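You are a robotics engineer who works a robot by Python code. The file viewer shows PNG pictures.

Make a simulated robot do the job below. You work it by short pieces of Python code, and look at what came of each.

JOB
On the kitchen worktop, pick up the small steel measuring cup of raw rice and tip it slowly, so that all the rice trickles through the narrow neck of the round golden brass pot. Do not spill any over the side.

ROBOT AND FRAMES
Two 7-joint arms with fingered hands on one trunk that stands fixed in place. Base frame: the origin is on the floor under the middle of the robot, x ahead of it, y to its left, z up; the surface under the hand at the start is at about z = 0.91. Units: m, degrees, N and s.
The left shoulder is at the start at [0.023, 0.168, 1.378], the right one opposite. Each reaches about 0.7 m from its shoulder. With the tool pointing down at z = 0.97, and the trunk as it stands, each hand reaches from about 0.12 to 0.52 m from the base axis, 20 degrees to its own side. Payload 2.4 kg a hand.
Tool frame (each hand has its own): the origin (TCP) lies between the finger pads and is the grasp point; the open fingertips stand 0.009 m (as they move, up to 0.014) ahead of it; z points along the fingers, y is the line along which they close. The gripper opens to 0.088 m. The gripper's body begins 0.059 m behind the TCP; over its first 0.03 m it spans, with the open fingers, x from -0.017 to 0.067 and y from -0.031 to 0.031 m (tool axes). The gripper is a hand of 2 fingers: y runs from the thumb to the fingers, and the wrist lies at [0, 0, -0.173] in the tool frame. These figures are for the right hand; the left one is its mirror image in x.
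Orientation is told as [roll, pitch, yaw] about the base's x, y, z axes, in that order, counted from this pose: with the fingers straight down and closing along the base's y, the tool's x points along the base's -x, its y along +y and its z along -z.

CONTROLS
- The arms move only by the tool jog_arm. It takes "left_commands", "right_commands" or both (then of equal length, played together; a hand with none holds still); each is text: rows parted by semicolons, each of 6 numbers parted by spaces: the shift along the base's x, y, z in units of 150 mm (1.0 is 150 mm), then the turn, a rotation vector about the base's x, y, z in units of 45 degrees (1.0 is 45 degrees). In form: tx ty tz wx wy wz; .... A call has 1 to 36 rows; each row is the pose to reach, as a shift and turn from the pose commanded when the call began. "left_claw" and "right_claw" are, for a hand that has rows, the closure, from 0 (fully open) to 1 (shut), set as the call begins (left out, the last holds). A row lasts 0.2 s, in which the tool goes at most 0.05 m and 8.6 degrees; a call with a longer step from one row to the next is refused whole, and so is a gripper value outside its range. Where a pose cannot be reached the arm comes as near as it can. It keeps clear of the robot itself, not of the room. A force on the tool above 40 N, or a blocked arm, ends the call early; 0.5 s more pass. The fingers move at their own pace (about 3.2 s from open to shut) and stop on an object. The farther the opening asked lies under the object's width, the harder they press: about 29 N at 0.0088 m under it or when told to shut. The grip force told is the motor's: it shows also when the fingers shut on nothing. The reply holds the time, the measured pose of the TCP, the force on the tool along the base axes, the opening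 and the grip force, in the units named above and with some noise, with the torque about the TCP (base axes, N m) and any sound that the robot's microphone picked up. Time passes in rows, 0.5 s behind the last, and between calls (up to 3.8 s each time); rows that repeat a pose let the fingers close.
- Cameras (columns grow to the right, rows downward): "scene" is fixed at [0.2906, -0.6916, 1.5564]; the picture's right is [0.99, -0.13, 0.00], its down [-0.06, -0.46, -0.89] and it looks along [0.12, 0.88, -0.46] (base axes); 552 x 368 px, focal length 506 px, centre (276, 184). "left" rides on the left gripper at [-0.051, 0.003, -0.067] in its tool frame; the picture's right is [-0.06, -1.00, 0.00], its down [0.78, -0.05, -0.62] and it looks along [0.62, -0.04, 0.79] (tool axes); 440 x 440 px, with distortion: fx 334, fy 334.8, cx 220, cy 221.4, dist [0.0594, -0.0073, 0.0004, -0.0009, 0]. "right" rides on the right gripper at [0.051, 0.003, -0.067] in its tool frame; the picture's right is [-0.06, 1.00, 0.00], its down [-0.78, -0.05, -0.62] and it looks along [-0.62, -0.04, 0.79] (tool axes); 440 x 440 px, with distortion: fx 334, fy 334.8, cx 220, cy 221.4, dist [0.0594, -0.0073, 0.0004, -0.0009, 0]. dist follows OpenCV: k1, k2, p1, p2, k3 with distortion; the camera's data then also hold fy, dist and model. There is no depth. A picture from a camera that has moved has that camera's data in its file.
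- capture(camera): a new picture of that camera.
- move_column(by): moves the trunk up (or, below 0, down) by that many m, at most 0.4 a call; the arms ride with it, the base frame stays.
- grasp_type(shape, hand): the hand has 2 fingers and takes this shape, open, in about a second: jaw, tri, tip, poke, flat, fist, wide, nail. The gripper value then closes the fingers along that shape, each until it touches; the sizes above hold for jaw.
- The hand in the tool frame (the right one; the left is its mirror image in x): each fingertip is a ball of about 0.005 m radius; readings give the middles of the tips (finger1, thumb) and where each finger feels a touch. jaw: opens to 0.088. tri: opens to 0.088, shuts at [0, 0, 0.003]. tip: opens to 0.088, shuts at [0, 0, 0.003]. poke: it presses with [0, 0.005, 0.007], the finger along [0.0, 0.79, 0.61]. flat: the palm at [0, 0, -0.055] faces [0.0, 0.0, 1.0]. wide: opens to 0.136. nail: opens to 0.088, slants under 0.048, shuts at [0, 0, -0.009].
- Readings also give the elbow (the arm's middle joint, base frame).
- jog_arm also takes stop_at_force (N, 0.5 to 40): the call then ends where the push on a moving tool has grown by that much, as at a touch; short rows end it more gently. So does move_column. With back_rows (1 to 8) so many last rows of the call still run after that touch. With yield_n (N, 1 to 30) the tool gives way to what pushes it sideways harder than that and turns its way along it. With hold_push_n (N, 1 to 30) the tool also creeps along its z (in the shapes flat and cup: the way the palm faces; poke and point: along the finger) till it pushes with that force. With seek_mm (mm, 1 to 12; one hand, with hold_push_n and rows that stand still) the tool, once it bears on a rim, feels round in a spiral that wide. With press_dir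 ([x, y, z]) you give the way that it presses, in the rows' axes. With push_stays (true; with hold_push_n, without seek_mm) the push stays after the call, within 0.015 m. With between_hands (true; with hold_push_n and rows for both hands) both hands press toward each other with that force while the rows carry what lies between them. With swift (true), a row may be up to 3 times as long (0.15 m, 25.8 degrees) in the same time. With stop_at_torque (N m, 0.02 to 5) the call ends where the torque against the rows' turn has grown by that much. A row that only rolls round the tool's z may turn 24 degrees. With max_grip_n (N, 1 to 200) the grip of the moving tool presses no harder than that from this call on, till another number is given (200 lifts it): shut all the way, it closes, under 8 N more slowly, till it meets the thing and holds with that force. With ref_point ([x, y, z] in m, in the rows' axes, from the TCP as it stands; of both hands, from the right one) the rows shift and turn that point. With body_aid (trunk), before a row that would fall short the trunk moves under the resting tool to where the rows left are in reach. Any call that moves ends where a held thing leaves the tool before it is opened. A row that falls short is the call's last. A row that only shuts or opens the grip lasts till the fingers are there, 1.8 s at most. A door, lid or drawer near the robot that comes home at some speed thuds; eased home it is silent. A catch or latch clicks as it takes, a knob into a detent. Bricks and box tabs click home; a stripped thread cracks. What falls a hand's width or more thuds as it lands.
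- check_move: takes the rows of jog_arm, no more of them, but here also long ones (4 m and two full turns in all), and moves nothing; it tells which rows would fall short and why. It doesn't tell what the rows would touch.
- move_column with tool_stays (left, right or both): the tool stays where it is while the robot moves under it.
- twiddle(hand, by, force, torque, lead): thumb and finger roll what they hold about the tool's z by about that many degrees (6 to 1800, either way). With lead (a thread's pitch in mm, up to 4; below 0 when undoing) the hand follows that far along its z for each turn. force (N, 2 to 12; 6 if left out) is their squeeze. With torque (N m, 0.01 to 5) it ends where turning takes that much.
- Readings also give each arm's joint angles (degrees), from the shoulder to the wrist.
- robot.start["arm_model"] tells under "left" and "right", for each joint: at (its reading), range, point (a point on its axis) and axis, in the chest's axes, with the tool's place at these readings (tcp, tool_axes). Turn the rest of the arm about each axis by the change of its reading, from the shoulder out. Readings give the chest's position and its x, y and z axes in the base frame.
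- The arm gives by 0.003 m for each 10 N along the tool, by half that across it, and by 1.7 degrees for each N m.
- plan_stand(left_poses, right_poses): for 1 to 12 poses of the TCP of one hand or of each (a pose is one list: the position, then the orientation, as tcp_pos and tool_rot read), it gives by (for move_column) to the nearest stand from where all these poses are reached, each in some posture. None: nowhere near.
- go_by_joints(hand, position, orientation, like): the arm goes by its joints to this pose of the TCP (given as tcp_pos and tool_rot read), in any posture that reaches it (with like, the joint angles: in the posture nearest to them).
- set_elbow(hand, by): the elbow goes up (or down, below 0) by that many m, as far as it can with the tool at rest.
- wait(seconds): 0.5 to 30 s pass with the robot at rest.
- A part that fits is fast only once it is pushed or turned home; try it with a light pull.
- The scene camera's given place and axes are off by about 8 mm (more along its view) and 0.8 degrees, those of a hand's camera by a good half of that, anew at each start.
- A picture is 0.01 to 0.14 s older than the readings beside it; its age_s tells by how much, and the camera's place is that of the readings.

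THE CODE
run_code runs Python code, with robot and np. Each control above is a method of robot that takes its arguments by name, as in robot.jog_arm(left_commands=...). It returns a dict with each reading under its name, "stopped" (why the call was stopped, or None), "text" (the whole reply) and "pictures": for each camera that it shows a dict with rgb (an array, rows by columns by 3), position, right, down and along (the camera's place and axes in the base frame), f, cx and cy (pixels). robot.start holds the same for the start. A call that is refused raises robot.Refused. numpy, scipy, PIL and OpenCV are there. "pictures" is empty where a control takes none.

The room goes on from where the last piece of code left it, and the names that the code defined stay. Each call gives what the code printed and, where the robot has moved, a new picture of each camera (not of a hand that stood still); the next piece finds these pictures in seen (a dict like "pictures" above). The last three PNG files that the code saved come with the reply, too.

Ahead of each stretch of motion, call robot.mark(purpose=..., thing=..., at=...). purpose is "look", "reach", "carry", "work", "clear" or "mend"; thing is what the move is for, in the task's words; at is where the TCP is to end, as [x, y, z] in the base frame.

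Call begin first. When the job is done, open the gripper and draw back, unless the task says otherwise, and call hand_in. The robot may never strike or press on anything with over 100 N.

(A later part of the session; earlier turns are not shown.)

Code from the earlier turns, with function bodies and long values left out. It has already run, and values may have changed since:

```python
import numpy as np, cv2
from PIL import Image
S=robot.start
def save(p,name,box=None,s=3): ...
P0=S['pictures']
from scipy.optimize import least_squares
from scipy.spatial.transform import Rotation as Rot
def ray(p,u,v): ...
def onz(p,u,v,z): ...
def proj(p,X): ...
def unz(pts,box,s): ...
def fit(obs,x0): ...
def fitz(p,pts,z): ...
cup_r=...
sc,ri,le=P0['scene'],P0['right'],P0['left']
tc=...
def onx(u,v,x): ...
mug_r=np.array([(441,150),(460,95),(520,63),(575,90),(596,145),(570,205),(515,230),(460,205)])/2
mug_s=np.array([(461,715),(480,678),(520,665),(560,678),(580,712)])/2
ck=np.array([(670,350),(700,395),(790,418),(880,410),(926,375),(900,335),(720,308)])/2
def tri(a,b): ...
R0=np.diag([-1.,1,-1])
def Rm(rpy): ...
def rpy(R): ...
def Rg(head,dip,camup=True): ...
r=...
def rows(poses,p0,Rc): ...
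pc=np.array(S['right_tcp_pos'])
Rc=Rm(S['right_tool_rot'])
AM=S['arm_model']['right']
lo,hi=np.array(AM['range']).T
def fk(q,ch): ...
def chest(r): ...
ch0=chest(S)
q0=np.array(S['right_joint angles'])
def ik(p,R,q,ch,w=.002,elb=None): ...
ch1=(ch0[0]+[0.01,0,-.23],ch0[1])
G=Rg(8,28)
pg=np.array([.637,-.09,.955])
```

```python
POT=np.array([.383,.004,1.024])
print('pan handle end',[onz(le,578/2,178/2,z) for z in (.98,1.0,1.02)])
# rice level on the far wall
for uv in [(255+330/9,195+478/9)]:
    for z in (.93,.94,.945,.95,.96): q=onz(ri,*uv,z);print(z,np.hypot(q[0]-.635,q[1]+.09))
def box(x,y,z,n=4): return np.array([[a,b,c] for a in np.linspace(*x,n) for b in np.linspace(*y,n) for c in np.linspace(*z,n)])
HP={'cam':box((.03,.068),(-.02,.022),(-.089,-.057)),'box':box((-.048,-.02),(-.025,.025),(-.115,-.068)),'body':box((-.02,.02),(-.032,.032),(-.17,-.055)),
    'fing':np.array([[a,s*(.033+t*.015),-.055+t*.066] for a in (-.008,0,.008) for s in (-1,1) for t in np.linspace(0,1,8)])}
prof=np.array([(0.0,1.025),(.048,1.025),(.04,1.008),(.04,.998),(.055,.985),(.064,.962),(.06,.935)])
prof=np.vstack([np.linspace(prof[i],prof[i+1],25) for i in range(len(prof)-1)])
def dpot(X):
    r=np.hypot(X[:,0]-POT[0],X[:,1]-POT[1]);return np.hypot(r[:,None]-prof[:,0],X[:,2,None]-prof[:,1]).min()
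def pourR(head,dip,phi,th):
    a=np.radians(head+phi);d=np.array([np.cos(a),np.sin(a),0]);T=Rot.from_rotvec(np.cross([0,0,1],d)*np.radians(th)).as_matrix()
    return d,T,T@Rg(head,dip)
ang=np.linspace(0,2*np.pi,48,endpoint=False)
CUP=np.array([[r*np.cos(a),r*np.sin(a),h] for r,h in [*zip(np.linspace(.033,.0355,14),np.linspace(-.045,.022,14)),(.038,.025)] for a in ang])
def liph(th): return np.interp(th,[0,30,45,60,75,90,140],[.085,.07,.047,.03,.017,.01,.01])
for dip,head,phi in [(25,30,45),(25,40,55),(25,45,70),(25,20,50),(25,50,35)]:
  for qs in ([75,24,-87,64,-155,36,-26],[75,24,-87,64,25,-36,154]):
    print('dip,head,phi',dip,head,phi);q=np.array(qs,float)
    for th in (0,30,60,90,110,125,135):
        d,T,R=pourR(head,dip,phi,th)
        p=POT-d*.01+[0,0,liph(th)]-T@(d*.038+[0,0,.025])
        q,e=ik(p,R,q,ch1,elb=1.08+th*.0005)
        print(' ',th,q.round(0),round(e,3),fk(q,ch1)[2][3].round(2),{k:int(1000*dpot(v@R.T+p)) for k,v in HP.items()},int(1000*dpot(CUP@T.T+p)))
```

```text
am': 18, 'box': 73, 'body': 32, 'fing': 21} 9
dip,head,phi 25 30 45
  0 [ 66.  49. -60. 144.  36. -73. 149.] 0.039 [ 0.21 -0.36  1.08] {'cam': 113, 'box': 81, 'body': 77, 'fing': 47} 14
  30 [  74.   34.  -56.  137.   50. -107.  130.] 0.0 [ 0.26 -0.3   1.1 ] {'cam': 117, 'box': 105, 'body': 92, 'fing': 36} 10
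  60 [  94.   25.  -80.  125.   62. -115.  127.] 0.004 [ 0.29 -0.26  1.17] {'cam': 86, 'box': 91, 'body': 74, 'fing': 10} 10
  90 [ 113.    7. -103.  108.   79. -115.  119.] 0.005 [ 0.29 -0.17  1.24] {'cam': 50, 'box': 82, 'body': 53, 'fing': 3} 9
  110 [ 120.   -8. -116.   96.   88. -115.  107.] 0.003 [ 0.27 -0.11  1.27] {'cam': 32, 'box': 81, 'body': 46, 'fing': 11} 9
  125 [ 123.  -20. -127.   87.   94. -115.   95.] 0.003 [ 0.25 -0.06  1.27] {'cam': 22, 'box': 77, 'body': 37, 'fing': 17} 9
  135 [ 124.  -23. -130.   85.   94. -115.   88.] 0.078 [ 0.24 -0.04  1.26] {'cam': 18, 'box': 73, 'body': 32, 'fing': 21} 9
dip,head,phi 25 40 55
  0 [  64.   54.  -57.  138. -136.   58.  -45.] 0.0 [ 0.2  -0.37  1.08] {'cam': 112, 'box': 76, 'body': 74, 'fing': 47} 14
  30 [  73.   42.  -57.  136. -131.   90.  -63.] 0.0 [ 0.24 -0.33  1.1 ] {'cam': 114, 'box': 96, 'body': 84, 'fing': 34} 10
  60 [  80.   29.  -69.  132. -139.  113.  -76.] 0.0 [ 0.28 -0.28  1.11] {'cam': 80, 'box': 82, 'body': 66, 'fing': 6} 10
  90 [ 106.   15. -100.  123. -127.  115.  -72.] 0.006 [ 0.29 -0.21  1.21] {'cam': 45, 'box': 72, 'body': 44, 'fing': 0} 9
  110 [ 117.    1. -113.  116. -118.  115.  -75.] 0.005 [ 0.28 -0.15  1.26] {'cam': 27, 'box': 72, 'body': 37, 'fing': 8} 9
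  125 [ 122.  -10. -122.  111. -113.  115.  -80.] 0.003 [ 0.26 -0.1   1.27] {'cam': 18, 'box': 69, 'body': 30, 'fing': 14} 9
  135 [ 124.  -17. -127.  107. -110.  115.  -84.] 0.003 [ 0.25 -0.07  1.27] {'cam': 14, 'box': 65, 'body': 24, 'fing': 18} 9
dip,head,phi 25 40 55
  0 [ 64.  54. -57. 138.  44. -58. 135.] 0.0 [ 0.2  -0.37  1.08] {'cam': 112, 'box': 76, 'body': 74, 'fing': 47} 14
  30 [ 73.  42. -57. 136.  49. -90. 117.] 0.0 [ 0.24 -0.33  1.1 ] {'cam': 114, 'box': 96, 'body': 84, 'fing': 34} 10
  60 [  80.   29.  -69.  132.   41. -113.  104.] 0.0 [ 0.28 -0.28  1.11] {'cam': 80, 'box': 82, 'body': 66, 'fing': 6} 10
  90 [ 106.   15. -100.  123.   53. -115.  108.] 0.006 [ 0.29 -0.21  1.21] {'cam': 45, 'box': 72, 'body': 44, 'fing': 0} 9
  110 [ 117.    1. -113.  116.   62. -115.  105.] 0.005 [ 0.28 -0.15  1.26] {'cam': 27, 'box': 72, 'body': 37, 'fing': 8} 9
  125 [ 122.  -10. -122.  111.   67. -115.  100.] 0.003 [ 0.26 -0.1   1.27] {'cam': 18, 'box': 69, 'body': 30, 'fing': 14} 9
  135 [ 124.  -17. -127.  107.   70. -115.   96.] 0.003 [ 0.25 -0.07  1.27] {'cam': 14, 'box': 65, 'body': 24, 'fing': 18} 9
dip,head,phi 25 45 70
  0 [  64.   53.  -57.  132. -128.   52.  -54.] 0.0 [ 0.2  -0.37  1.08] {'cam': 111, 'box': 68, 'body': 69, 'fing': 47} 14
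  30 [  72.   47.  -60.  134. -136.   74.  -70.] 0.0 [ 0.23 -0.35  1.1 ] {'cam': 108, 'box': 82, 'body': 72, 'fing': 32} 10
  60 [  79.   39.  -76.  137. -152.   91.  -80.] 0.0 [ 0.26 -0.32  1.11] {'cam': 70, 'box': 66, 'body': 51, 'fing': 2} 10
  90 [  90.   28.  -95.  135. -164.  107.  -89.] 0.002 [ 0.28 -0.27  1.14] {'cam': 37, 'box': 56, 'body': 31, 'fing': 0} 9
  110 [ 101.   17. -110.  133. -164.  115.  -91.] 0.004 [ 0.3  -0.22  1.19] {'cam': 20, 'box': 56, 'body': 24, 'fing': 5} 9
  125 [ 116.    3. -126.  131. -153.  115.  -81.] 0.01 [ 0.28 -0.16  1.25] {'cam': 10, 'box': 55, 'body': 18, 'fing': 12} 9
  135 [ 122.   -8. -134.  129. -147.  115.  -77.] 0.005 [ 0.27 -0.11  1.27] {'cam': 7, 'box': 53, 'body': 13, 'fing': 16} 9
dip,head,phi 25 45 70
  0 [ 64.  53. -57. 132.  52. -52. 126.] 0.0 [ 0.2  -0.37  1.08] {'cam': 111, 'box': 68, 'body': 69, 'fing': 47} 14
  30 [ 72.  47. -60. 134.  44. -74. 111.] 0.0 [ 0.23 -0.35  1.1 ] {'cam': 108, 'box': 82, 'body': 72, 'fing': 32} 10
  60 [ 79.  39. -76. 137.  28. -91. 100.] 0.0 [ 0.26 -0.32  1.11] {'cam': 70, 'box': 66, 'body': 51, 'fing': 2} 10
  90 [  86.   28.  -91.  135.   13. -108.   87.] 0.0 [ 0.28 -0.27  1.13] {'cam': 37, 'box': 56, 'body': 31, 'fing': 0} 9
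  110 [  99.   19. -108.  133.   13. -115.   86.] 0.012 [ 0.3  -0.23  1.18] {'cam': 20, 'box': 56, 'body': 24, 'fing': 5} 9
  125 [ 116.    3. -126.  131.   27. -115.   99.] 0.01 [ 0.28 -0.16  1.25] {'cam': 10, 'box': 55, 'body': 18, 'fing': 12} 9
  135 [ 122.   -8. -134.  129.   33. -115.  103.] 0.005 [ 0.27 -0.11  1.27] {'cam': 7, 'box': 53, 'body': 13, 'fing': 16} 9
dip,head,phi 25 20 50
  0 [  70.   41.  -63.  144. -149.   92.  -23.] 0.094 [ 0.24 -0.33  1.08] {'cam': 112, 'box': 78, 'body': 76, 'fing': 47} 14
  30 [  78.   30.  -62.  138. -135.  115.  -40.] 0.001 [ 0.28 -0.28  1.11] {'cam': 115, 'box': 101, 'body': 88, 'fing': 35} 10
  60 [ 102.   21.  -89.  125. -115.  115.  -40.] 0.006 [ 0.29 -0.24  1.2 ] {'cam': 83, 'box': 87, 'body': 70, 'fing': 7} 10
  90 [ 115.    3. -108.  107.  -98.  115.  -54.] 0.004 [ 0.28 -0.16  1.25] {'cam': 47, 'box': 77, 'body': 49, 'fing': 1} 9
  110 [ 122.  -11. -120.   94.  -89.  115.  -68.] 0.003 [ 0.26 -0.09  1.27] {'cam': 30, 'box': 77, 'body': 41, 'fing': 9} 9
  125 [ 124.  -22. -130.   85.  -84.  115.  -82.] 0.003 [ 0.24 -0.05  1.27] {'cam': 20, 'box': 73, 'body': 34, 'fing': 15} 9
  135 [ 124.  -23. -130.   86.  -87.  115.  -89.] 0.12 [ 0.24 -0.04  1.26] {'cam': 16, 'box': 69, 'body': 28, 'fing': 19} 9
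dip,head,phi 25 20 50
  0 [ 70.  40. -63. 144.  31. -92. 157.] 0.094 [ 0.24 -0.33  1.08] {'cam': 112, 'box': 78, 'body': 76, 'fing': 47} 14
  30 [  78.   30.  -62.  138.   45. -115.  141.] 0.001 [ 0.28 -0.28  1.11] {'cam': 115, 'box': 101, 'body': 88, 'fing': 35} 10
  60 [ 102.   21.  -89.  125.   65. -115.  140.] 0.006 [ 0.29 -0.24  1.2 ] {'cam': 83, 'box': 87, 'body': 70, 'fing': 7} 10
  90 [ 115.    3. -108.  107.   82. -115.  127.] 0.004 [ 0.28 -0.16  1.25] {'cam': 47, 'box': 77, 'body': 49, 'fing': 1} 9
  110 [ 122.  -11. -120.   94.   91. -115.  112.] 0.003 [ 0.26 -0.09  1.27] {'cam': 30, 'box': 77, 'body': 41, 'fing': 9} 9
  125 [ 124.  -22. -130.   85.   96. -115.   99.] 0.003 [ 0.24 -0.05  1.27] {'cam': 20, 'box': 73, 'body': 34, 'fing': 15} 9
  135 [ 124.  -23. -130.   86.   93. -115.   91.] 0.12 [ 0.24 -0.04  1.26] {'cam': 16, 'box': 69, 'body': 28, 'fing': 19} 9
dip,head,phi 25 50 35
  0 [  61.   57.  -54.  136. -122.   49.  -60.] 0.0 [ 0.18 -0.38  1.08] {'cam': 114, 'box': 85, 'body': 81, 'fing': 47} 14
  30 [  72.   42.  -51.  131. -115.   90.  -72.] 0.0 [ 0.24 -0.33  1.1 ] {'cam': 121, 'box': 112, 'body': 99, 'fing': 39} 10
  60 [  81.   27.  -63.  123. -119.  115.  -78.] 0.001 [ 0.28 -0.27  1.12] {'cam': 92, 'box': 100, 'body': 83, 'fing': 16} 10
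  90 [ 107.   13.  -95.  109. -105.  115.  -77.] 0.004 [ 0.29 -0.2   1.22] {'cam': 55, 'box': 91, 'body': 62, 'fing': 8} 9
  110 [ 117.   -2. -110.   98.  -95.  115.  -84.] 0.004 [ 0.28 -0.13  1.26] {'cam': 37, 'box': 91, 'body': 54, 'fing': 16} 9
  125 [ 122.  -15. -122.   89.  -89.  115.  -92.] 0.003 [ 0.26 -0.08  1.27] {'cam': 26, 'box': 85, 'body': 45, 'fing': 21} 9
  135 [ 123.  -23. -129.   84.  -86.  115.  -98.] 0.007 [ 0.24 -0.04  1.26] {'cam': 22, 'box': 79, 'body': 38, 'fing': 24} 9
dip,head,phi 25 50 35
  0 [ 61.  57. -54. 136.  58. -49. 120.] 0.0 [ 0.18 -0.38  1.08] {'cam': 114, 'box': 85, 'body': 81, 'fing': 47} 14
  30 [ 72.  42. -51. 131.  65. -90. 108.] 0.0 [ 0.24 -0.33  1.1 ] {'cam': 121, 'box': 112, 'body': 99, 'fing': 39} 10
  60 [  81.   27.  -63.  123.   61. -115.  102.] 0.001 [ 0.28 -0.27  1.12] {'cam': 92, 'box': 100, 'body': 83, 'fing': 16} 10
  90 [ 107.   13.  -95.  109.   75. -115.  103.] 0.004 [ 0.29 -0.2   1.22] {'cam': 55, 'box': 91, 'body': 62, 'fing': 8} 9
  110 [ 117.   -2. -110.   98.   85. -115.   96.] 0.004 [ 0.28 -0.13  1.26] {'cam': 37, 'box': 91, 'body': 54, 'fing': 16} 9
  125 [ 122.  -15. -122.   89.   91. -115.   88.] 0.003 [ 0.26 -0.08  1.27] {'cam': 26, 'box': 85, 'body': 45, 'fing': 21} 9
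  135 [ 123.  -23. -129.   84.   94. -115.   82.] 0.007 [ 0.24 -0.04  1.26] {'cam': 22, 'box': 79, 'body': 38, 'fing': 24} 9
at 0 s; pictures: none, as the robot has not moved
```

```python
print('pan handle end',[onz(le,578/2,178/2,z) for z in (.98,1.0,1.02)])
for z in (.93,.94,.945,.95,.96): q=onz(ri,255+330/9,195+478/9,z);print(z,round(np.hypot(q[0]-.635,q[1]+.09),4))
for dz in (-.22,-.08):
  ch2=(ch0[0]+[0.005,0,dz],ch0[1])
  for dip,head,phi in [(25,50,40),(25,70,35),(25,70,45),(25,90,30),(25,90,45)]:
    print('dz',dz,'dip,head,phi',dip,head,phi);q=np.array([50,40,-60,120,50,-36,130],float)
    for th in (0,60,90,125):
        d,T,R=pourR(head,dip,phi,th)
        p=POT-d*.01+[0,0,liph(th)]-T@(d*.038+[0,0,.025])
        q,e=ik(p,R,q,ch2,elb=1.3775+dz-.14+th*.001)
        print(' ',th,q.round(0),round(e,3),fk(q,ch2)[2][3].round(2))
```

```text
pan handle end [array([0.3692, 0.0586, 0.98  ]), array([0.375, 0.063, 1.   ]), array([0.3808, 0.0674, 1.02  ])]
0.93 0.0396
0.94 0.0302
0.945 0.0256
0.95 0.0211
0.96 0.0128
dz -0.22 dip,head,phi 25 50 40
  0 [ 41.  44. -31. 134.  58. -63. 106.] 0.0 [ 0.18 -0.35  1.02]
  60 [  75.   27.  -60.  125.   51. -115.   96.] 0.002 [ 0.27 -0.27  1.1 ]
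  90 [ 103.   14.  -94.  113.   65. -115.  101.] 0.006 [ 0.29 -0.21  1.21]
  125 [ 119.  -12. -120.   96.   81. -115.   91.] 0.003 [ 0.26 -0.09  1.27]
dz -0.22 dip,head,phi 25 70 35
  0 [ 44.  40. -28. 118.  87. -64.  73.] 0.0 [ 0.19 -0.33  1.02]
  60 [  68.   26.  -49.  120.   55. -111.   72.] 0.0 [ 0.27 -0.27  1.08]
  90 [  93.   19.  -83.  116.   56. -115.   79.] 0.004 [ 0.29 -0.23  1.17]
  125 [ 116.   -5. -115.  105.   69. -115.   83.] 0.004 [ 0.27 -0.12  1.26]
dz -0.22 dip,head,phi 25 70 45
  0 [ 45.  39. -29. 116.  86. -65.  72.] 0.0 [ 0.2  -0.33  1.02]
  60 [ 67.  32. -52. 125.  51. -99.  69.] 0.0 [ 0.26 -0.29  1.08]
  90 [  78.   23.  -72.  125.   35. -115.   65.] 0.0 [ 0.28 -0.25  1.11]
  125 [ 112.    2. -114.  119.   49. -115.   82.] 0.005 [ 0.28 -0.15  1.25]
dz -0.22 dip,head,phi 25 90 30
  0 [ 49.  30. -26.  99. 101. -82.  49.] 0.0 [ 0.22 -0.29  1.02]
  60 [  68.   26.  -45.  113.   63. -107.   51.] 0.0 [ 0.27 -0.27  1.08]
  90 [  82.   21.  -70.  117.   50. -115.   56.] 0.002 [ 0.29 -0.24  1.13]
  125 [ 112.    2. -109.  114.   58. -115.   71.] 0.005 [ 0.28 -0.15  1.25]
dz -0.22 dip,head,phi 25 90 45
  0 [ 50.  27. -25.  96.  99. -83.  48.] 0.0 [ 0.23 -0.28  1.02]
  60 [ 66.  34. -49. 117.  62. -87.  45.] 0.0 [ 0.25 -0.3   1.08]
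  90 [ 76.  31. -69. 128.  38. -96.  49.] 0.0 [ 0.27 -0.29  1.11]
  125 [  88.   20.  -95.  131.   13. -113.   47.] 0.0 [ 0.29 -0.23  1.14]
dz -0.08 dip,head,phi 25 50 40
  0 [ 35.  53. -58. 124.  37. -30. 112.] 0.0 [ 0.14 -0.37  1.16]
  60 [ 71.  33. -88. 123.  36. -92. 108.] 0.0 [ 0.25 -0.29  1.22]
  90 [  81.   13. -103.  109.   43. -111.  105.] 0.0 [ 0.29 -0.2   1.25]
  125 [  93.  -16. -129.   85.   65. -115.   98.] 0.0 [ 0.28 -0.07  1.29]
dz -0.08 dip,head,phi 25 70 35
  0 [ 39.  50. -54. 109.  94. -35.  50.] 0.0 [ 0.16 -0.36  1.16]
  60 [ 69.  38. -83. 120.  44. -80.  84.] 0.0 [ 0.24 -0.31  1.22]
  90 [  81.   19. -101.  113.   39. -102.   88.] 0.0 [ 0.29 -0.23  1.25]
  125 [  92.   -9. -125.   95.   53. -115.   90.] 0.0 [ 0.29 -0.1   1.29]
dz -0.08 dip,head,phi 25 70 45
  0 [ 40.  49. -55. 107.  95. -36.  49.] 0.0 [ 0.16 -0.36  1.16]
  60 [ 69.  41. -86. 122.  35. -71.  84.] 0.0 [ 0.23 -0.32  1.22]
  90 [  81.   23. -107.  120.   25.  -95.   89.] 0.0 [ 0.28 -0.25  1.25]
  125 [  91.   -4. -129.  107.   33. -114.   92.] 0.0 [ 0.3  -0.13  1.28]
dz -0.08 dip,head,phi 25 90 30
  0 [ 46.  41. -54.  90. 116. -58.  21.] 0.0 [ 0.2  -0.33  1.16]
  60 [ 69.  38. -79. 113.  56. -74.  58.] 0.0 [ 0.24 -0.31  1.22]
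  90 [ 80.  23. -99. 114.  39. -94.  71.] 0.0 [ 0.28 -0.25  1.25]
  125 [  90.   -3. -123.  104.   41. -113.   80.] 0.0 [ 0.3  -0.13  1.28]
dz -0.08 dip,head,phi 25 90 45
  0 [ 48.  39. -55.  87. 116. -59.  21.] 0.0 [ 0.2  -0.32  1.16]
  60 [ 68.  43. -82. 115.  49. -56.  55.] 0.0 [ 0.23 -0.33  1.22]
  90 [  80.   32. -106.  122.   19.  -75.   72.] 0.0 [ 0.26 -0.29  1.25]
  125 [  91.    6. -131.  119.   11. -105.   82.] 0.0 [ 0.3  -0.18  1.28]
at 0 s; pictures: none, as the robot has not moved
```

```python
HEAD,DIP=14,27
G=Rg(HEAD,DIP)
pre=np.array([.56,-.109,1.245])
for elb in (1.24,1.27,1.30,1.33):
    q1,e=ik(pre,G,np.array([70,30,-80,90,30,-45,145.]),ch0,elb=elb);print(q1.round(0),round(e,4),fk(q1,ch0)[2][3])
q1,e=ik(pre,G,np.array([70,30,-80,90,30,-45,145.]),ch0,elb=1.31)
for t in np.linspace(0,1,11):
    p,R,pts=fk(q0+(q1-q0)*t,ch0);print(round(t,1),p,R[:,2],pts[3])
for elb in (1.06,1.08,1.1,1.12):
    q,e=ik(pg,G,q1,(ch0[0]+[0.005,0,-.22],ch0[1]),elb=elb);print(q.round(0),round(e,4))
print(rpy(G))
```

```text
[ 51.  31. -43.  95.  25. -57. 122.] 0.0 [ 0.2221 -0.2901  1.2401]
[ 59.  36. -56.  95.  27. -53. 132.] 0.0 [ 0.2273 -0.3098  1.2701]
[ 68.  40. -69.  95.  29. -49. 141.] 0.0 [ 0.2322 -0.3217  1.3   ]
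[ 77.  42. -82.  95.  29. -45. 151.] 0.0 [ 0.2367 -0.3276  1.33  ]
0.0 [ 0.2941 -0.1964  1.3177] [ 0.0016 -0.0004 -1.    ] [ 0.1793 -0.3896  1.3787]
0.1 [ 0.2913 -0.1356  1.3167] [-0.1083  0.33   -0.9378] [ 0.1867 -0.3841  1.3732]
0.2 [ 0.2908 -0.081   1.3349] [-0.2005  0.6225 -0.7565] [ 0.1938 -0.3783  1.3672]
0.3 [ 0.3015 -0.0385  1.3667] [-0.2233  0.8428 -0.4898] [ 0.2004 -0.3723  1.361 ]
0.4 [ 0.3286 -0.0118  1.4019] [-0.1451  0.9698 -0.196 ] [ 0.2066 -0.3661  1.3544]
0.5 [ 0.3725 -0.0019  1.4289] [0.0358 0.9978 0.0562] [ 0.2123 -0.3596  1.3476]
0.6 [ 0.4277 -0.0075  1.4372] [0.2889 0.9349 0.2061] [ 0.2176 -0.3529  1.3405]
0.7 [ 0.4846 -0.0253  1.4205] [0.5593 0.8002 0.2165] [ 0.2224 -0.3461  1.3331]
0.8 [ 0.5319 -0.051   1.3784] [0.7811 0.6187 0.0842] [ 0.2267 -0.339   1.3256]
0.9 [ 0.5591 -0.0802  1.3164] [ 0.8952  0.4163 -0.159 ] [ 0.2304 -0.3318  1.3179]
1.0 [ 0.56  -0.109  1.245] [ 0.8646  0.2156 -0.454 ] [ 0.2337 -0.3243  1.31  ]
[ 67.  22. -71.  60.  29. -30. 133.] 0.0
[ 72.  24. -84.  60.  29. -28. 144.] 0.0
[ 78.  24. -96.  60.  29. -25. 155.] 0.0
[  84.   22. -108.   60.   26.  -22.  169.] 0.0
[  -0.   63. -166.]
at 0 s; pictures: none, as the robot has not moved
```

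```python
robot.mark(purpose="reach",thing="small steel measuring cup of raw rice",at=[.637,-.09,.955])
try:
    r=robot.go_by_joints(hand='right',position=pre.tolist(),orientation=rpy(G).round(2).tolist(),like=[62,37,-60,95,28,-52,135])
    print(r['text'])
except robot.Refused as e: print('refused',e)
```

```text
clock: 4.1
left_tcp_pos: [0.4455, 0.1523, 1.3536]
left_tool_rot: [-0.1, 0.2, 0.0]
left_force: [0.8, -0.3, 0.4]
left_wrist_torque: [0.0, 0.01, -0.02]
left_grip_width: 0.0879
left_grasp_force: 0.1
left_shape: jaw
left_fingertips: [[-0.0001, 0.0493, 0.0027], [-0.0002, -0.0496, 0.0034]]
left_joint angles: [103.8, 33.6, -78.9, 75.6, -83.5, 110.3, -45.8]
left_elbow: [0.2575, 0.2977, 1.4377]
right_tcp_pos: [0.56, -0.1085, 1.2451]
right_tool_rot: [-0.2, 63.1, -166.2]
right_force: [-0.2, 0.0, 0.4]
right_wrist_torque: [-0.01, 0.02, 0.0]
right_grip_width: 0.0882
right_grasp_force: 0.0
right_shape: jaw
right_fingertips: [[-0.0002, 0.0489, 0.0038], [0.0003, -0.0501, 0.0028]]
right_joint angles: [59.0, 37.1, -56.0, 96.7, 26.9, -53.8, 133.2]
right_elbow: [0.2283, -0.3115, 1.2713]
trunk travel left (down, up): [-0.606, 0.243]
chest position: [0.007, -0.0003, 1.3776]
chest axes: [[0.9999, 0.0, -0.0139], [0.0, 1.0, 0.0], [0.0139, 0.0, 0.9999]]
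at 4 s; pictures: scene, right
```

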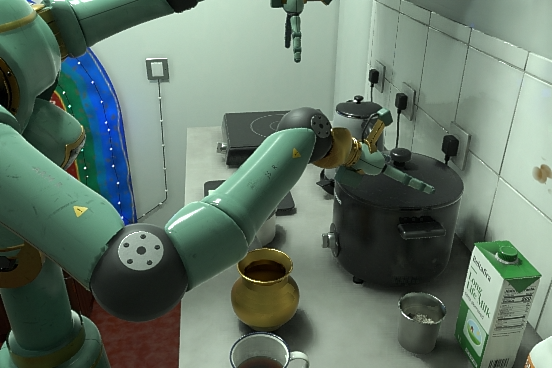

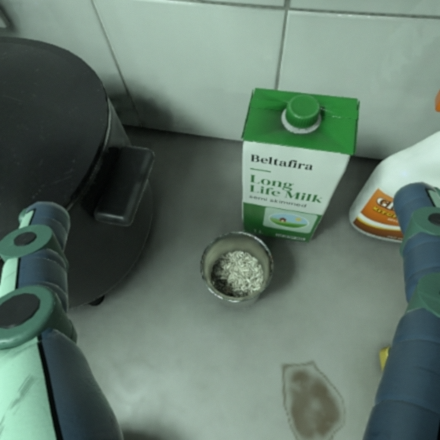

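```python
P1=dict(seen)
save(P1['right'],'a.png',box=(185,215,290,320),s=8)
print({a:b for a,b in P1['right'].items() if a!='rgb'})
print('handle',[onz(P1['right'],*uv,1.085) for uv in [(130,224),(154,150),(96,218)]])
```

```text
{'position': array([ 0.5257, -0.1195,  1.3216]), 'right': array([ 0.2139, -0.9751, -0.0579]), 'down': array([-0.8915, -0.1707, -0.4197]), 'along': array([ 0.3994,  0.1414, -0.9058]), 'f': 334.0, 'cx': 220.0, 'cy': 221.4, 'fy': 334.8, 'dist': array([ 0.0594, -0.0073,  0.0004, -0.0009,  0.    ]), 'model': 'radial', 'age_s': 0.054}
handle [array([ 0.6145, -0.0132,  1.085 ]), array([ 0.6863, -0.011 ,  1.085 ]), array([0.6143, 0.0154, 1.085 ])]
at 4 s; pictures: a.png
```

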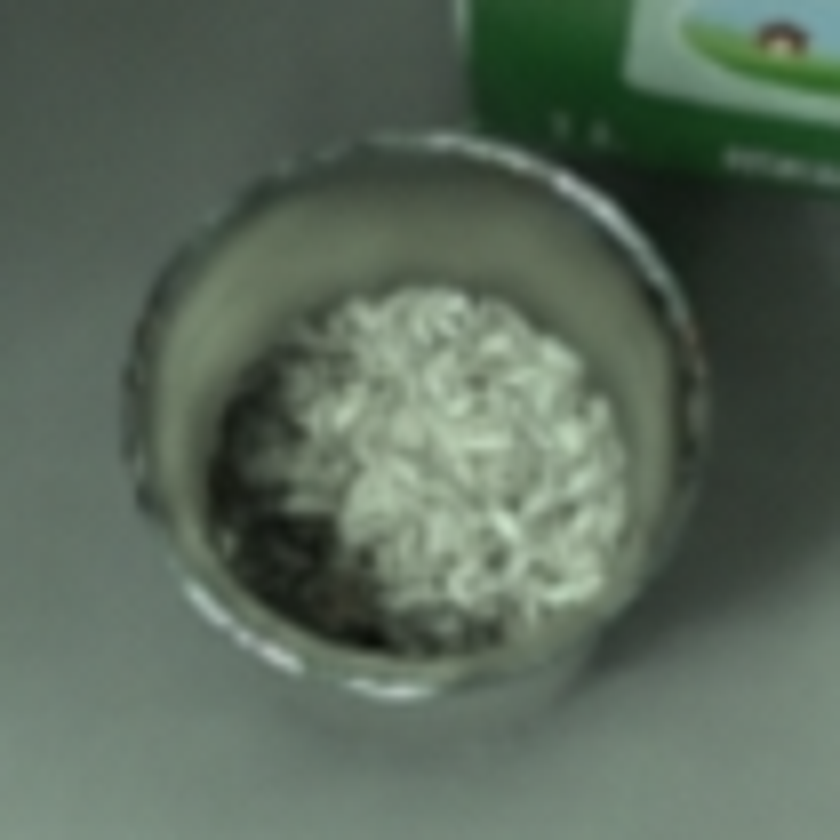

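```python
cup_1=unz([(430,138),(560,180),(650,260),(706,400),(680,530),(600,625),(400,692),(280,658),(200,600),(128,440),(150,320),(240,200),(330,150)],(185,215),8)
print(fit([(ri,cup_r),(P1['right'],cup_1)],[.63,-.09,.98,.037]))
print(fitz(P1['right'],cup_1,.98))
```

```text
(array([ 0.6263, -0.0937,  0.9893,  0.0368]), np.float64(0.0013))
(array([ 0.6296, -0.0947,  0.0378]), np.float64(0.0003))
at 4 s; pictures: none, as the robot has not moved
```

```python
robot.mark(purpose="reach",thing="small steel measuring cup of raw rice",at=[.632,-.093,.955])
r=robot.move_column(by=-.21);print(r['text'])
```

```text
clock: 7.2
left_tcp_pos: [0.4461, 0.1531, 1.1441]
left_tool_rot: [-0.1, 0.1, 0.0]
left_force: [0.2, 0.0, -0.2]
left_wrist_torque: [-0.03, 0.01, -0.01]
left_grip_width: 0.0879
left_grasp_force: 0.0
left_shape: jaw
left_fingertips: [[-0.0001, 0.0493, 0.0027], [-0.0002, -0.0496, 0.0034]]
left_joint angles: [102.4, 34.6, -70.5, 80.4, -86.7, 115.0, -42.3]
left_elbow: [0.2705, 0.3018, 1.2111]
right_tcp_pos: [0.5599, -0.1075, 1.0348]
right_tool_rot: [-0.3, 63.0, -166.3]
right_force: [0.0, 0.3, -0.2]
right_wrist_torque: [-0.03, 0.02, -0.02]
right_grip_width: 0.0882
right_grasp_force: 0.0
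right_shape: jaw
right_fingertips: [[-0.0002, 0.0489, 0.0038], [0.0003, -0.0501, 0.0028]]
right_joint angles: [41.1, 15.0, -18.7, 101.1, 17.7, -68.3, 101.3]
right_elbow: [0.2174, -0.2281, 0.974]
trunk travel left (down, up): [-0.396, 0.453]
chest position: [0.0215, 0.0015, 1.1667]
chest axes: [[0.9976, 0.0, -0.0688], [0.0, 1.0, -0.0003], [0.0688, 0.0003, 0.9976]]
at 7 s; pictures: scene, right, left
```

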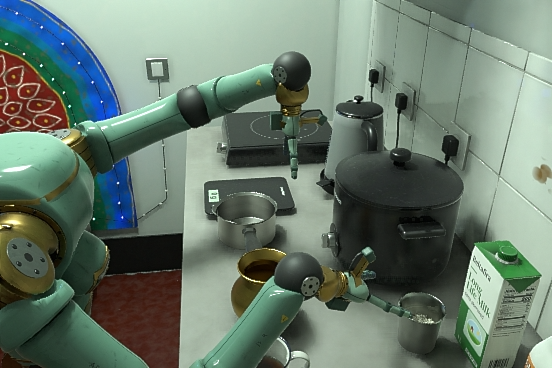

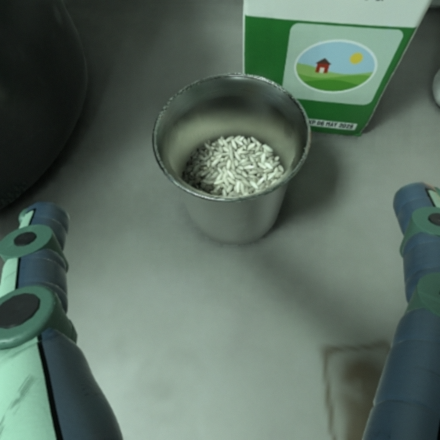

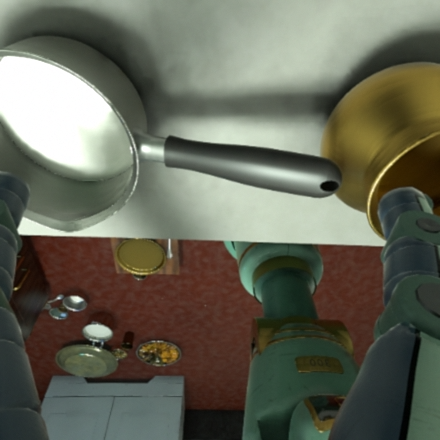

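```python
P2=dict(seen);r2=r
save(P2['right'],'a.png',box=(135,55,335,255),s=4)
a=np.hstack([P0['scene']['rgb'][300:,220:330],P2['scene']['rgb'][300:,220:330]])
save({'rgb':a},'b.png',s=5)
ch=chest(r2);ch=(ch[0]+[.005,0,0],ch[1]);qn=np.array(r2['right_joint angles'])
print(fk(qn,ch)[0],fk(qn,ch)[2][3])
MUG=np.array([[.358+.045*np.cos(a),-.157+.045*np.sin(a),.987] for a in ang]+[[.42,-.157,.975]])
def armclr(q,ch):
    pts=fk(q,ch)[2];e,w=pts[3],pts[5];m=9
    for t,rad in zip(np.linspace(0,1,21),np.interp(np.linspace(0,1,21),[0,.1,.5,.9,1],[.045,.038,.036,.026,.033])):
        m=min(m,np.linalg.norm(MUG-(e+(w-e)*t),axis=1).min()-rad)
    return round(m,3)
print('now',armclr(qn,ch))
for dip in (27,35):
  for head in (5,14):
    for elb in (.97,1.0,1.03,1.06,1.09):
        q,e=ik(np.array([.633,-.093,.957]),Rg(head,dip),qn,ch,w=.0005,elb=elb);print(dip,head,q.round(0),round(e,4),fk(q,ch)[2][3],armclr(q,ch))
```

```text
[ 0.5609 -0.1067  1.0378] [ 0.2224 -0.2273  0.9725]
now 0.013
27 5 [ 44.  -5.  -6.  69.  -3. -46.  94.] 0.0003 [ 0.237  -0.1394  0.9787] -0.025
27 5 [ 51.  12. -36.  69.   6. -46. 122.] 0.0 [ 0.2527 -0.2086  1.    ] -0.013
27 5 [ 59.  20. -55.  69.  10. -44. 138.] 0.0 [ 0.2657 -0.2383  1.03  ] 0.008
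27 5 [ 68.  24. -72.  69.  14. -42. 152.] 0.0 [ 0.2765 -0.2526  1.06  ] 0.025
27 5 [ 76.  26. -88.  69.  16. -40. 165.] 0.0 [ 0.2862 -0.2574  1.09  ] 0.036
27 14 [ 45.  -3.  -3.  68.  12. -47.  78.] 0.0003 [ 0.2393 -0.15    0.9799] -0.027
27 14 [ 50.  14. -33.  68.  20. -42. 105.] 0.0 [ 0.2506 -0.2177  1.    ] -0.012
27 14 [ 58.  22. -53.  68.  23. -37. 123.] 0.0 [ 0.262  -0.2488  1.03  ] 0.009
27 14 [ 67.  27. -71.  68.  24. -33. 138.] 0.0 [ 0.2721 -0.2639  1.06  ] 0.025
27 14 [ 76.  28. -87.  68.  23. -30. 153.] 0.0 [ 0.2814 -0.2693  1.09  ] 0.037
35 5 [ 48.  -5.  -5.  66.  -3. -56.  93.] 0.001 [ 0.2505 -0.1378  0.9941] -0.013
35 5 [ 51.   4. -21.  66.   5. -55. 105.] 0.0 [ 0.2569 -0.174   1.    ] -0.011
35 5 [ 59.  16. -47.  66.  18. -52. 125.] 0.0 [ 0.2705 -0.2212  1.03  ] 0.012
35 5 [ 67.  21. -65.  66.  25. -48. 137.] 0.0 [ 0.2805 -0.2411  1.06  ] 0.035
35 5 [ 76.  24. -82.  66.  30. -44. 148.] 0.0 [ 0.2889 -0.2496  1.09  ] 0.05
35 14 [ 49.  -3.  -3.  65.   9. -56.  80.] 0.001 [ 0.2526 -0.1479  0.9953] -0.014
35 14 [ 50.   5. -17.  65.  16. -54.  90.] 0.0 [ 0.2565 -0.1803  1.    ] -0.011
35 14 [ 58.  18. -45.  65.  29. -48. 110.] 0.0 [ 0.268  -0.2306  1.03  ] 0.014
35 14 [ 67.  24. -63.  65.  35. -42. 122.] 0.0 [ 0.277  -0.2512  1.06  ] 0.035
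35 14 [ 75.  26. -81.  65.  40. -37. 134.] 0.0 [ 0.2851 -0.2603  1.09  ] 0.05
at 7 s; pictures: a.png, b.png
```

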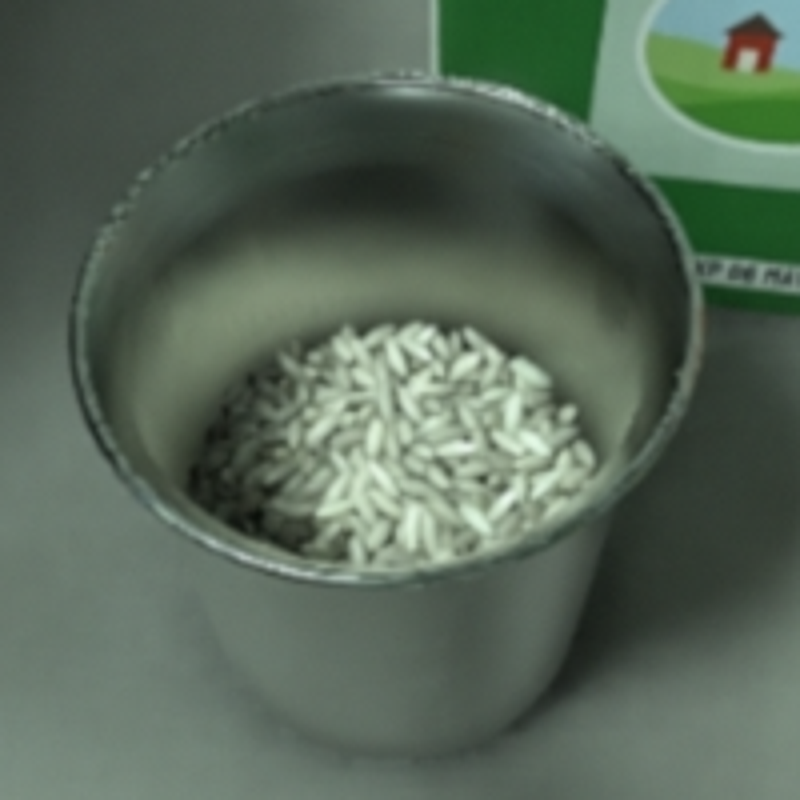

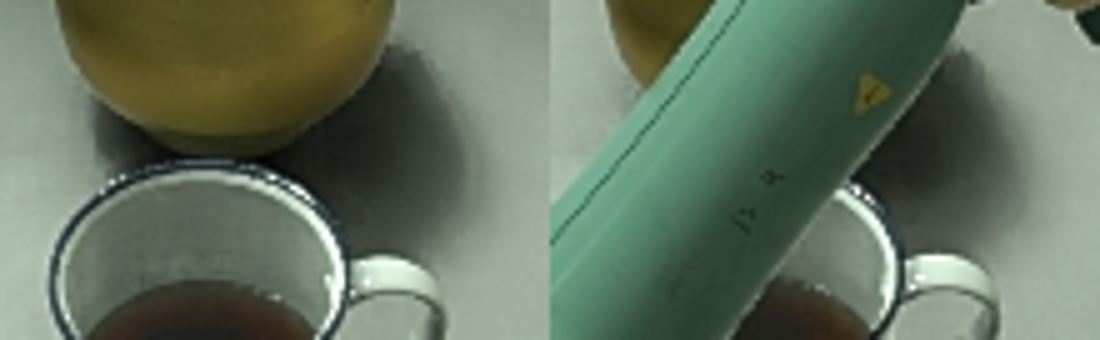

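```python
cup_2=unz([(400,72),(520,93),(620,152),(680,230),(703,320),(685,410),(620,500),(520,562),(380,588),(260,570),(160,518),(95,435),(70,335),(95,235),(170,148),(280,92)],(135,55),4)
print(fit([(P2['right'],cup_2),(P1['right'],cup_1)],[.63,-.09,.98,.037]))
print(fit([(P2['right'],cup_2),(ri,cup_r)],[.63,-.09,.98,.037]))
for z in (.975,.98,.985): print(z,fitz(P2['right'],cup_2,z))
cb=unz([(245,690),(300,735),(400,760),(480,745),(550,685)],(135,55),4)
print('base',fitz(P2['right'],cb,.912))
robot.mark(purpose="reach",thing="small steel measuring cup of raw rice",at=[.632,-.093,.957])
r=robot.set_elbow(hand='right',by=.13);print(r['text'])
```

```text
(array([ 0.6282, -0.0945,  0.9837,  0.0377]), np.float64(0.0004))
(array([ 0.6216, -0.0947,  0.9927,  0.0358]), np.float64(0.0014))
0.975 (array([ 0.635 , -0.0925,  0.0404]), np.float64(0.0002))
0.98 (array([ 0.631 , -0.0935,  0.0389]), np.float64(0.0002))
0.985 (array([ 0.6269, -0.0945,  0.0375]), np.float64(0.0002))
base (array([ 0.6278, -0.0946,  0.0307]), np.float64(0.0002))
clock: 8.8
left_tcp_pos: [0.4469, 0.1527, 1.1443]
left_tool_rot: [-0.1, 0.2, -0.1]
left_force: [0.7, -0.1, -0.8]
left_wrist_torque: [-0.02, -0.01, -0.01]
left_grip_width: 0.0879
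left_grasp_force: 0.1
left_shape: jaw
left_fingertips: [[-0.0001, 0.0493, 0.0027], [-0.0002, -0.0496, 0.0034]]
left_joint angles: [102.1, 34.7, -70.6, 80.5, -86.8, 114.8, -42.3]
left_elbow: [0.2717, 0.3009, 1.2128]
right_tcp_pos: [0.5584, -0.1091, 1.0347]
right_tool_rot: [-0.4, 63.0, -166.4]
right_force: [0.4, 0.1, -0.8]
right_wrist_torque: [-0.02, 0.01, 0.0]
right_grip_width: 0.0882
right_grasp_force: 0.2
right_shape: jaw
right_fingertips: [[-0.0002, 0.0489, 0.0038], [0.0003, -0.0501, 0.0028]]
right_joint angles: [73.4, 43.5, -73.4, 101.0, 27.1, -50.6, 147.5]
right_elbow: [0.2417, -0.3376, 1.0993]
trunk travel left (down, up): [-0.396, 0.453]
chest position: [0.0211, 0.0001, 1.1696]
chest axes: [[0.9977, 0.0, -0.0684], [0.0, 1.0, 0.0001], [0.0684, -0.0001, 0.9977]]
at 9 s; pictures: scene
```

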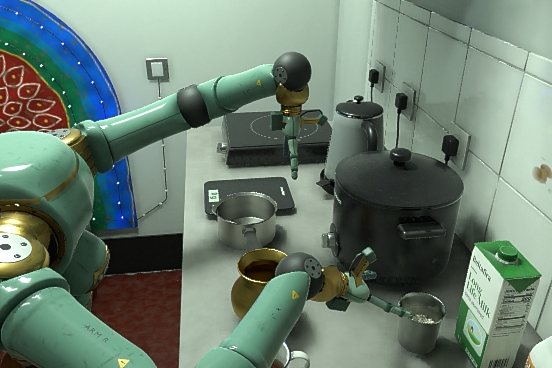

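```python
from scipy.spatial.transform import Slerp
C=np.array([.628,-.0945,.954]);DIP=24;G=Rg(HEAD,DIP)
fw=np.array([np.cos(np.radians(HEAD)),np.sin(np.radians(HEAD)),0])
def cur(r): return np.array(r['right_tcp_pos']),Rm(r['right_tool_rot'])
def ease(n): t=np.arange(1,n+1)/n; return t*t*(3-2*t)
def bez(pts,t):
    pts=[np.array(p,float) for p in pts]
    while len(pts)>1: pts=[a+(b-a)*t for a,b in zip(pts,pts[1:])]
    return pts[0]
def path(r,pts,R1,n):
    p0,Ra=cur(r);sl=Slerp([0,1],Rot.from_matrix([Ra,R1]))
    return [(bez([p0,*pts],t),sl(t).as_matrix()) for t in ease(n)]
def show(r): print('\n'.join(l for l in r['text'].split('\n') if not l.startswith('left_')));print('stopped',r['stopped'])
t1=C-fw*.045+[0,0,.012]
ps=path(r,[t1-fw*.025+[0,0,.015],t1],G,8)
r=robot.jog_arm(right_commands=rows(ps,*cur(r)),right_claw=0);show(r);print(t1)
```

```text
clock: 10.9
right_tcp_pos: [0.5858, -0.1037, 0.9665]
right_tool_rot: [-0.1, 66.0, -165.9]
right_force: [0.6, -0.2, 0.3]
right_wrist_torque: [0.01, 0.02, -0.01]
right_grip_width: 0.0882
right_grasp_force: 0.1
right_shape: jaw
right_fingertips: [[-0.0002, 0.0489, 0.0038], [0.0003, -0.0501, 0.0028]]
right_joint angles: [63.4, 37.0, -71.6, 87.9, 13.4, -39.0, 150.5]
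right_elbow: [0.242, -0.3101, 1.0562]
right joints allow a turn about the tool's z of: [120.0, -360.0]
trunk travel left (down, up): [-0.396, 0.453]
chest position: [0.0212, 0.0002, 1.1694]
chest axes: [[0.9977, 0.0, -0.0685], [0.0, 1.0, 0.0], [0.0685, 0.0, 0.9977]]
stopped None
[ 0.5843 -0.1054  0.966 ]
at 11 s; pictures: scene, right
```

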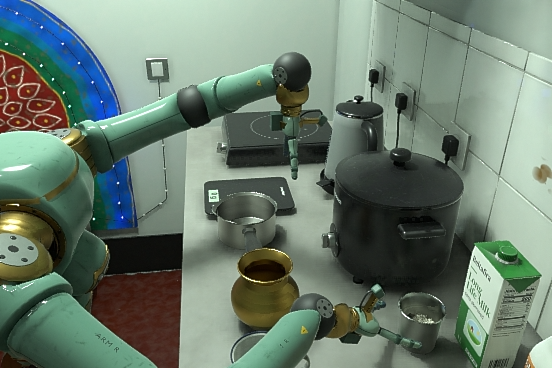

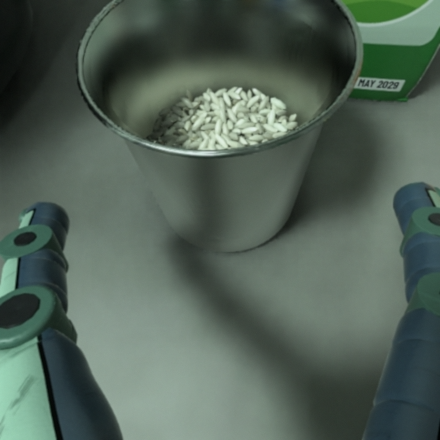

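```python
P3=dict(seen)
def circ(c,rad,T=np.eye(3),n=72):
    a=np.linspace(0,2*np.pi,n,endpoint=False);return np.array(c)+np.stack([rad*np.cos(a),rad*np.sin(a),0*a],1)@T.T
def overlay(p,sets,name,s=2,box=None):
    im=cv2.resize(np.asarray(p['rgb']).astype(np.uint8),None,fx=s,fy=s,interpolation=cv2.INTER_CUBIC)
    for X,col in zip(sets,[(255,0,0),(0,255,255),(255,0,255),(255,255,0),(0,0,255)]*3):
        X=np.atleast_2d(X);D=X-p['position'];ok=(D@p['along'])>.55*np.linalg.norm(D,axis=1)
        if ok.any():
            for u,v in proj(p,X[ok]): cv2.circle(im,(int(u*s),int(v*s)),1,col,-1)
    if box: im=im[box[1]*s:box[3]*s,box[0]*s:box[2]*s]
    Image.fromarray(im).save(name)
p,R=cur(r)
overlay(P3['right'],[circ([.628,-.0945,.984],.0377),circ([.628,-.0945,.912],.0307),np.array(r['right_fingertips'])@R.T+p],'a.png')
ch=chest(r);ch=(ch[0]+[.005,0,0],ch[1]);qn=np.array(r['right_joint angles'])
print('now',armclr(qn,ch))
for elb in (1.04,1.05,1.06):
    q,e=ik(C,G,qn,ch,w=.0005,elb=elb);print(q.round(0),round(e,4),fk(q,ch)[2][3],armclr(q,ch))
q,e=ik(C,G,qn,ch);print(q.round(0),round(e,4),fk(q,ch)[2][3],armclr(q,ch))
```

```text
now 0.028
[ 60.  26. -62.  70.  17. -32. 136.] 0.0 [ 0.2607 -0.2635  1.04  ] 0.009
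[ 63.  27. -68.  70.  17. -32. 142.] 0.0 [ 0.2643 -0.2678  1.05  ] 0.014
[ 66.  28. -74.  70.  16. -31. 147.] 0.0 [ 0.2679 -0.271   1.06  ] 0.018
[ 66.  28. -74.  70.  16. -31. 147.] 0.0 [ 0.2679 -0.271   1.06  ] 0.018
at 11 s; pictures: a.png
```

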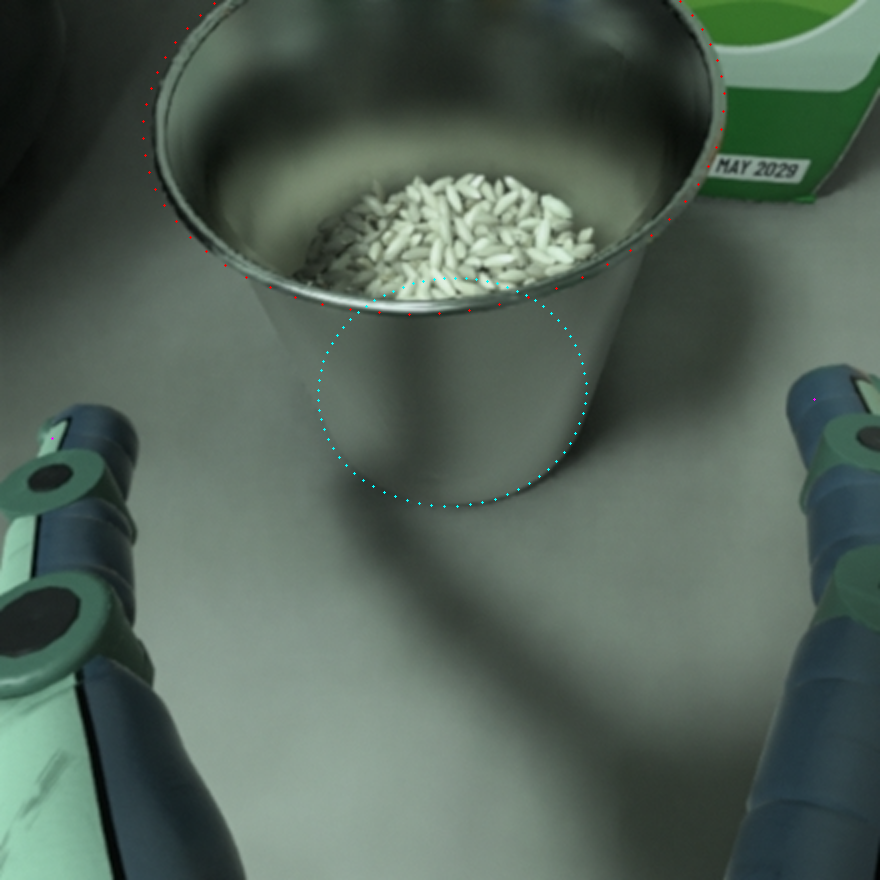

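```python
C=np.array([.6287,-.0934,.955]);DIP=26;G=Rg(HEAD,DIP)
ps=path(r,[C],G,6)
r=robot.jog_arm(right_commands=rows(ps,*cur(r)));show(r)
Pa=r['pictures']
if r['stopped'] is None:
    r=robot.jog_arm(right_commands='0 0 0 0 0 0',right_claw=1,max_grip_n=16);show(r)
if 'right' in Pa: save(Pa['right'],'a.png',s=1)
```

```text
clock: 12.5
right_tcp_pos: [0.6275, -0.0941, 0.9554]
right_tool_rot: [0.8, 64.2, -165.1]
right_force: [0.4, -0.2, 0.5]
right_wrist_torque: [-0.01, -0.01, -0.01]
right_grip_width: 0.0882
right_grasp_force: 0.1
right_shape: jaw
right_fingertips: [[-0.0002, 0.0489, 0.0038], [0.0003, -0.0501, 0.0028]]
right_joint angles: [67.7, 27.8, -73.8, 69.8, 20.2, -32.2, 143.7]
right_elbow: [0.2659, -0.271, 1.0645]
right joints allow a turn about the tool's z of: [120.0, -360.0]
trunk travel left (down, up): [-0.396, 0.453]
chest position: [0.0214, 0.0004, 1.1694]
chest axes: [[0.9976, 0.0, -0.0687], [0.0, 1.0, -0.0002], [0.0687, 0.0002, 0.9976]]
stopped None
clock: 14.6
right_tcp_pos: [0.628, -0.0945, 0.9551]
right_tool_rot: [0.9, 64.2, -165.1]
right_force: [-0.3, 0.2, -0.8]
right_mean force: [-0.12, 0.11, 0.01]
right_wrist_torque: [-0.03, 0.01, 0.03]
right_grip_width: 0.0564
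right_grasp_force: 16.1
right_shape: jaw
right_fingertips: [[-0.0004, 0.0331, 0.0035], [-0.0002, -0.0365, 0.0032]]
right_touch: [[-0.0001, 0.0307, 0.003], [0.0002, -0.0333, 0.0]]
right_joint angles: [67.7, 27.8, -73.8, 69.6, 20.3, -32.1, 143.6]
right_elbow: [0.2652, -0.2703, 1.063]
right joints allow a turn about the tool's z of: [120.0, -360.0]
trunk travel left (down, up): [-0.396, 0.453]
chest position: [0.0215, 0.0004, 1.1694]
chest axes: [[0.9976, 0.0, -0.0688], [0.0, 1.0, -0.0002], [0.0688, 0.0002, 0.9976]]
stopped None
at 15 s; pictures: scene, right
```

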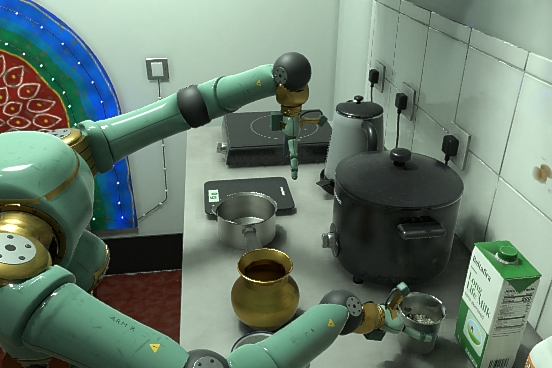

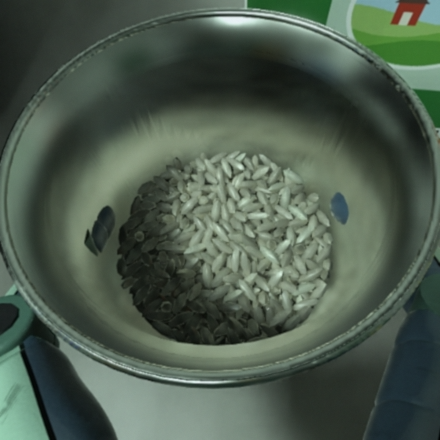

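```python
P4=dict(seen);rg=r
pG,RG=cur(r)
robot.mark(purpose="carry",thing="small steel measuring cup of raw rice",at=[.41,-.04,1.09])
t1=np.array([.565,-.105,.99])
ps=path(r,[pG+[0,0,.03],t1],G,7)
r=robot.jog_arm(right_commands=rows(ps,pG,G));show(r)
overlay(P4['right'],[circ([.628,-.0953,.984],.0375)],'a.png')
```

```text
clock: 16.5
right_tcp_pos: [0.5649, -0.1059, 0.9901]
right_tool_rot: [0.8, 64.2, -165.2]
right_force: [0.0, 0.2, -1.7]
right_wrist_torque: [0.01, 0.0, 0.02]
right_grip_width: 0.0558
right_grasp_force: 16.7
right_shape: jaw
right_fingertips: [[-0.0004, 0.0331, 0.0035], [-0.0002, -0.0365, 0.0032]]
right_touch: [[0.0002, 0.0313, 0.0029], [-0.0004, -0.034, 0.0]]
right_joint angles: [64.0, 40.3, -69.5, 96.6, 18.1, -46.2, 147.5]
right_elbow: [0.2339, -0.3233, 1.068]
right joints allow a turn about the tool's z of: [110.0, -360.0]
trunk travel left (down, up): [-0.396, 0.453]
chest position: [0.0214, 0.0001, 1.1694]
chest axes: [[0.9976, 0.0, -0.0686], [0.0, 1.0, 0.0001], [0.0686, -0.0001, 0.9976]]
stopped None
at 16 s; pictures: scene, right, a.png
```

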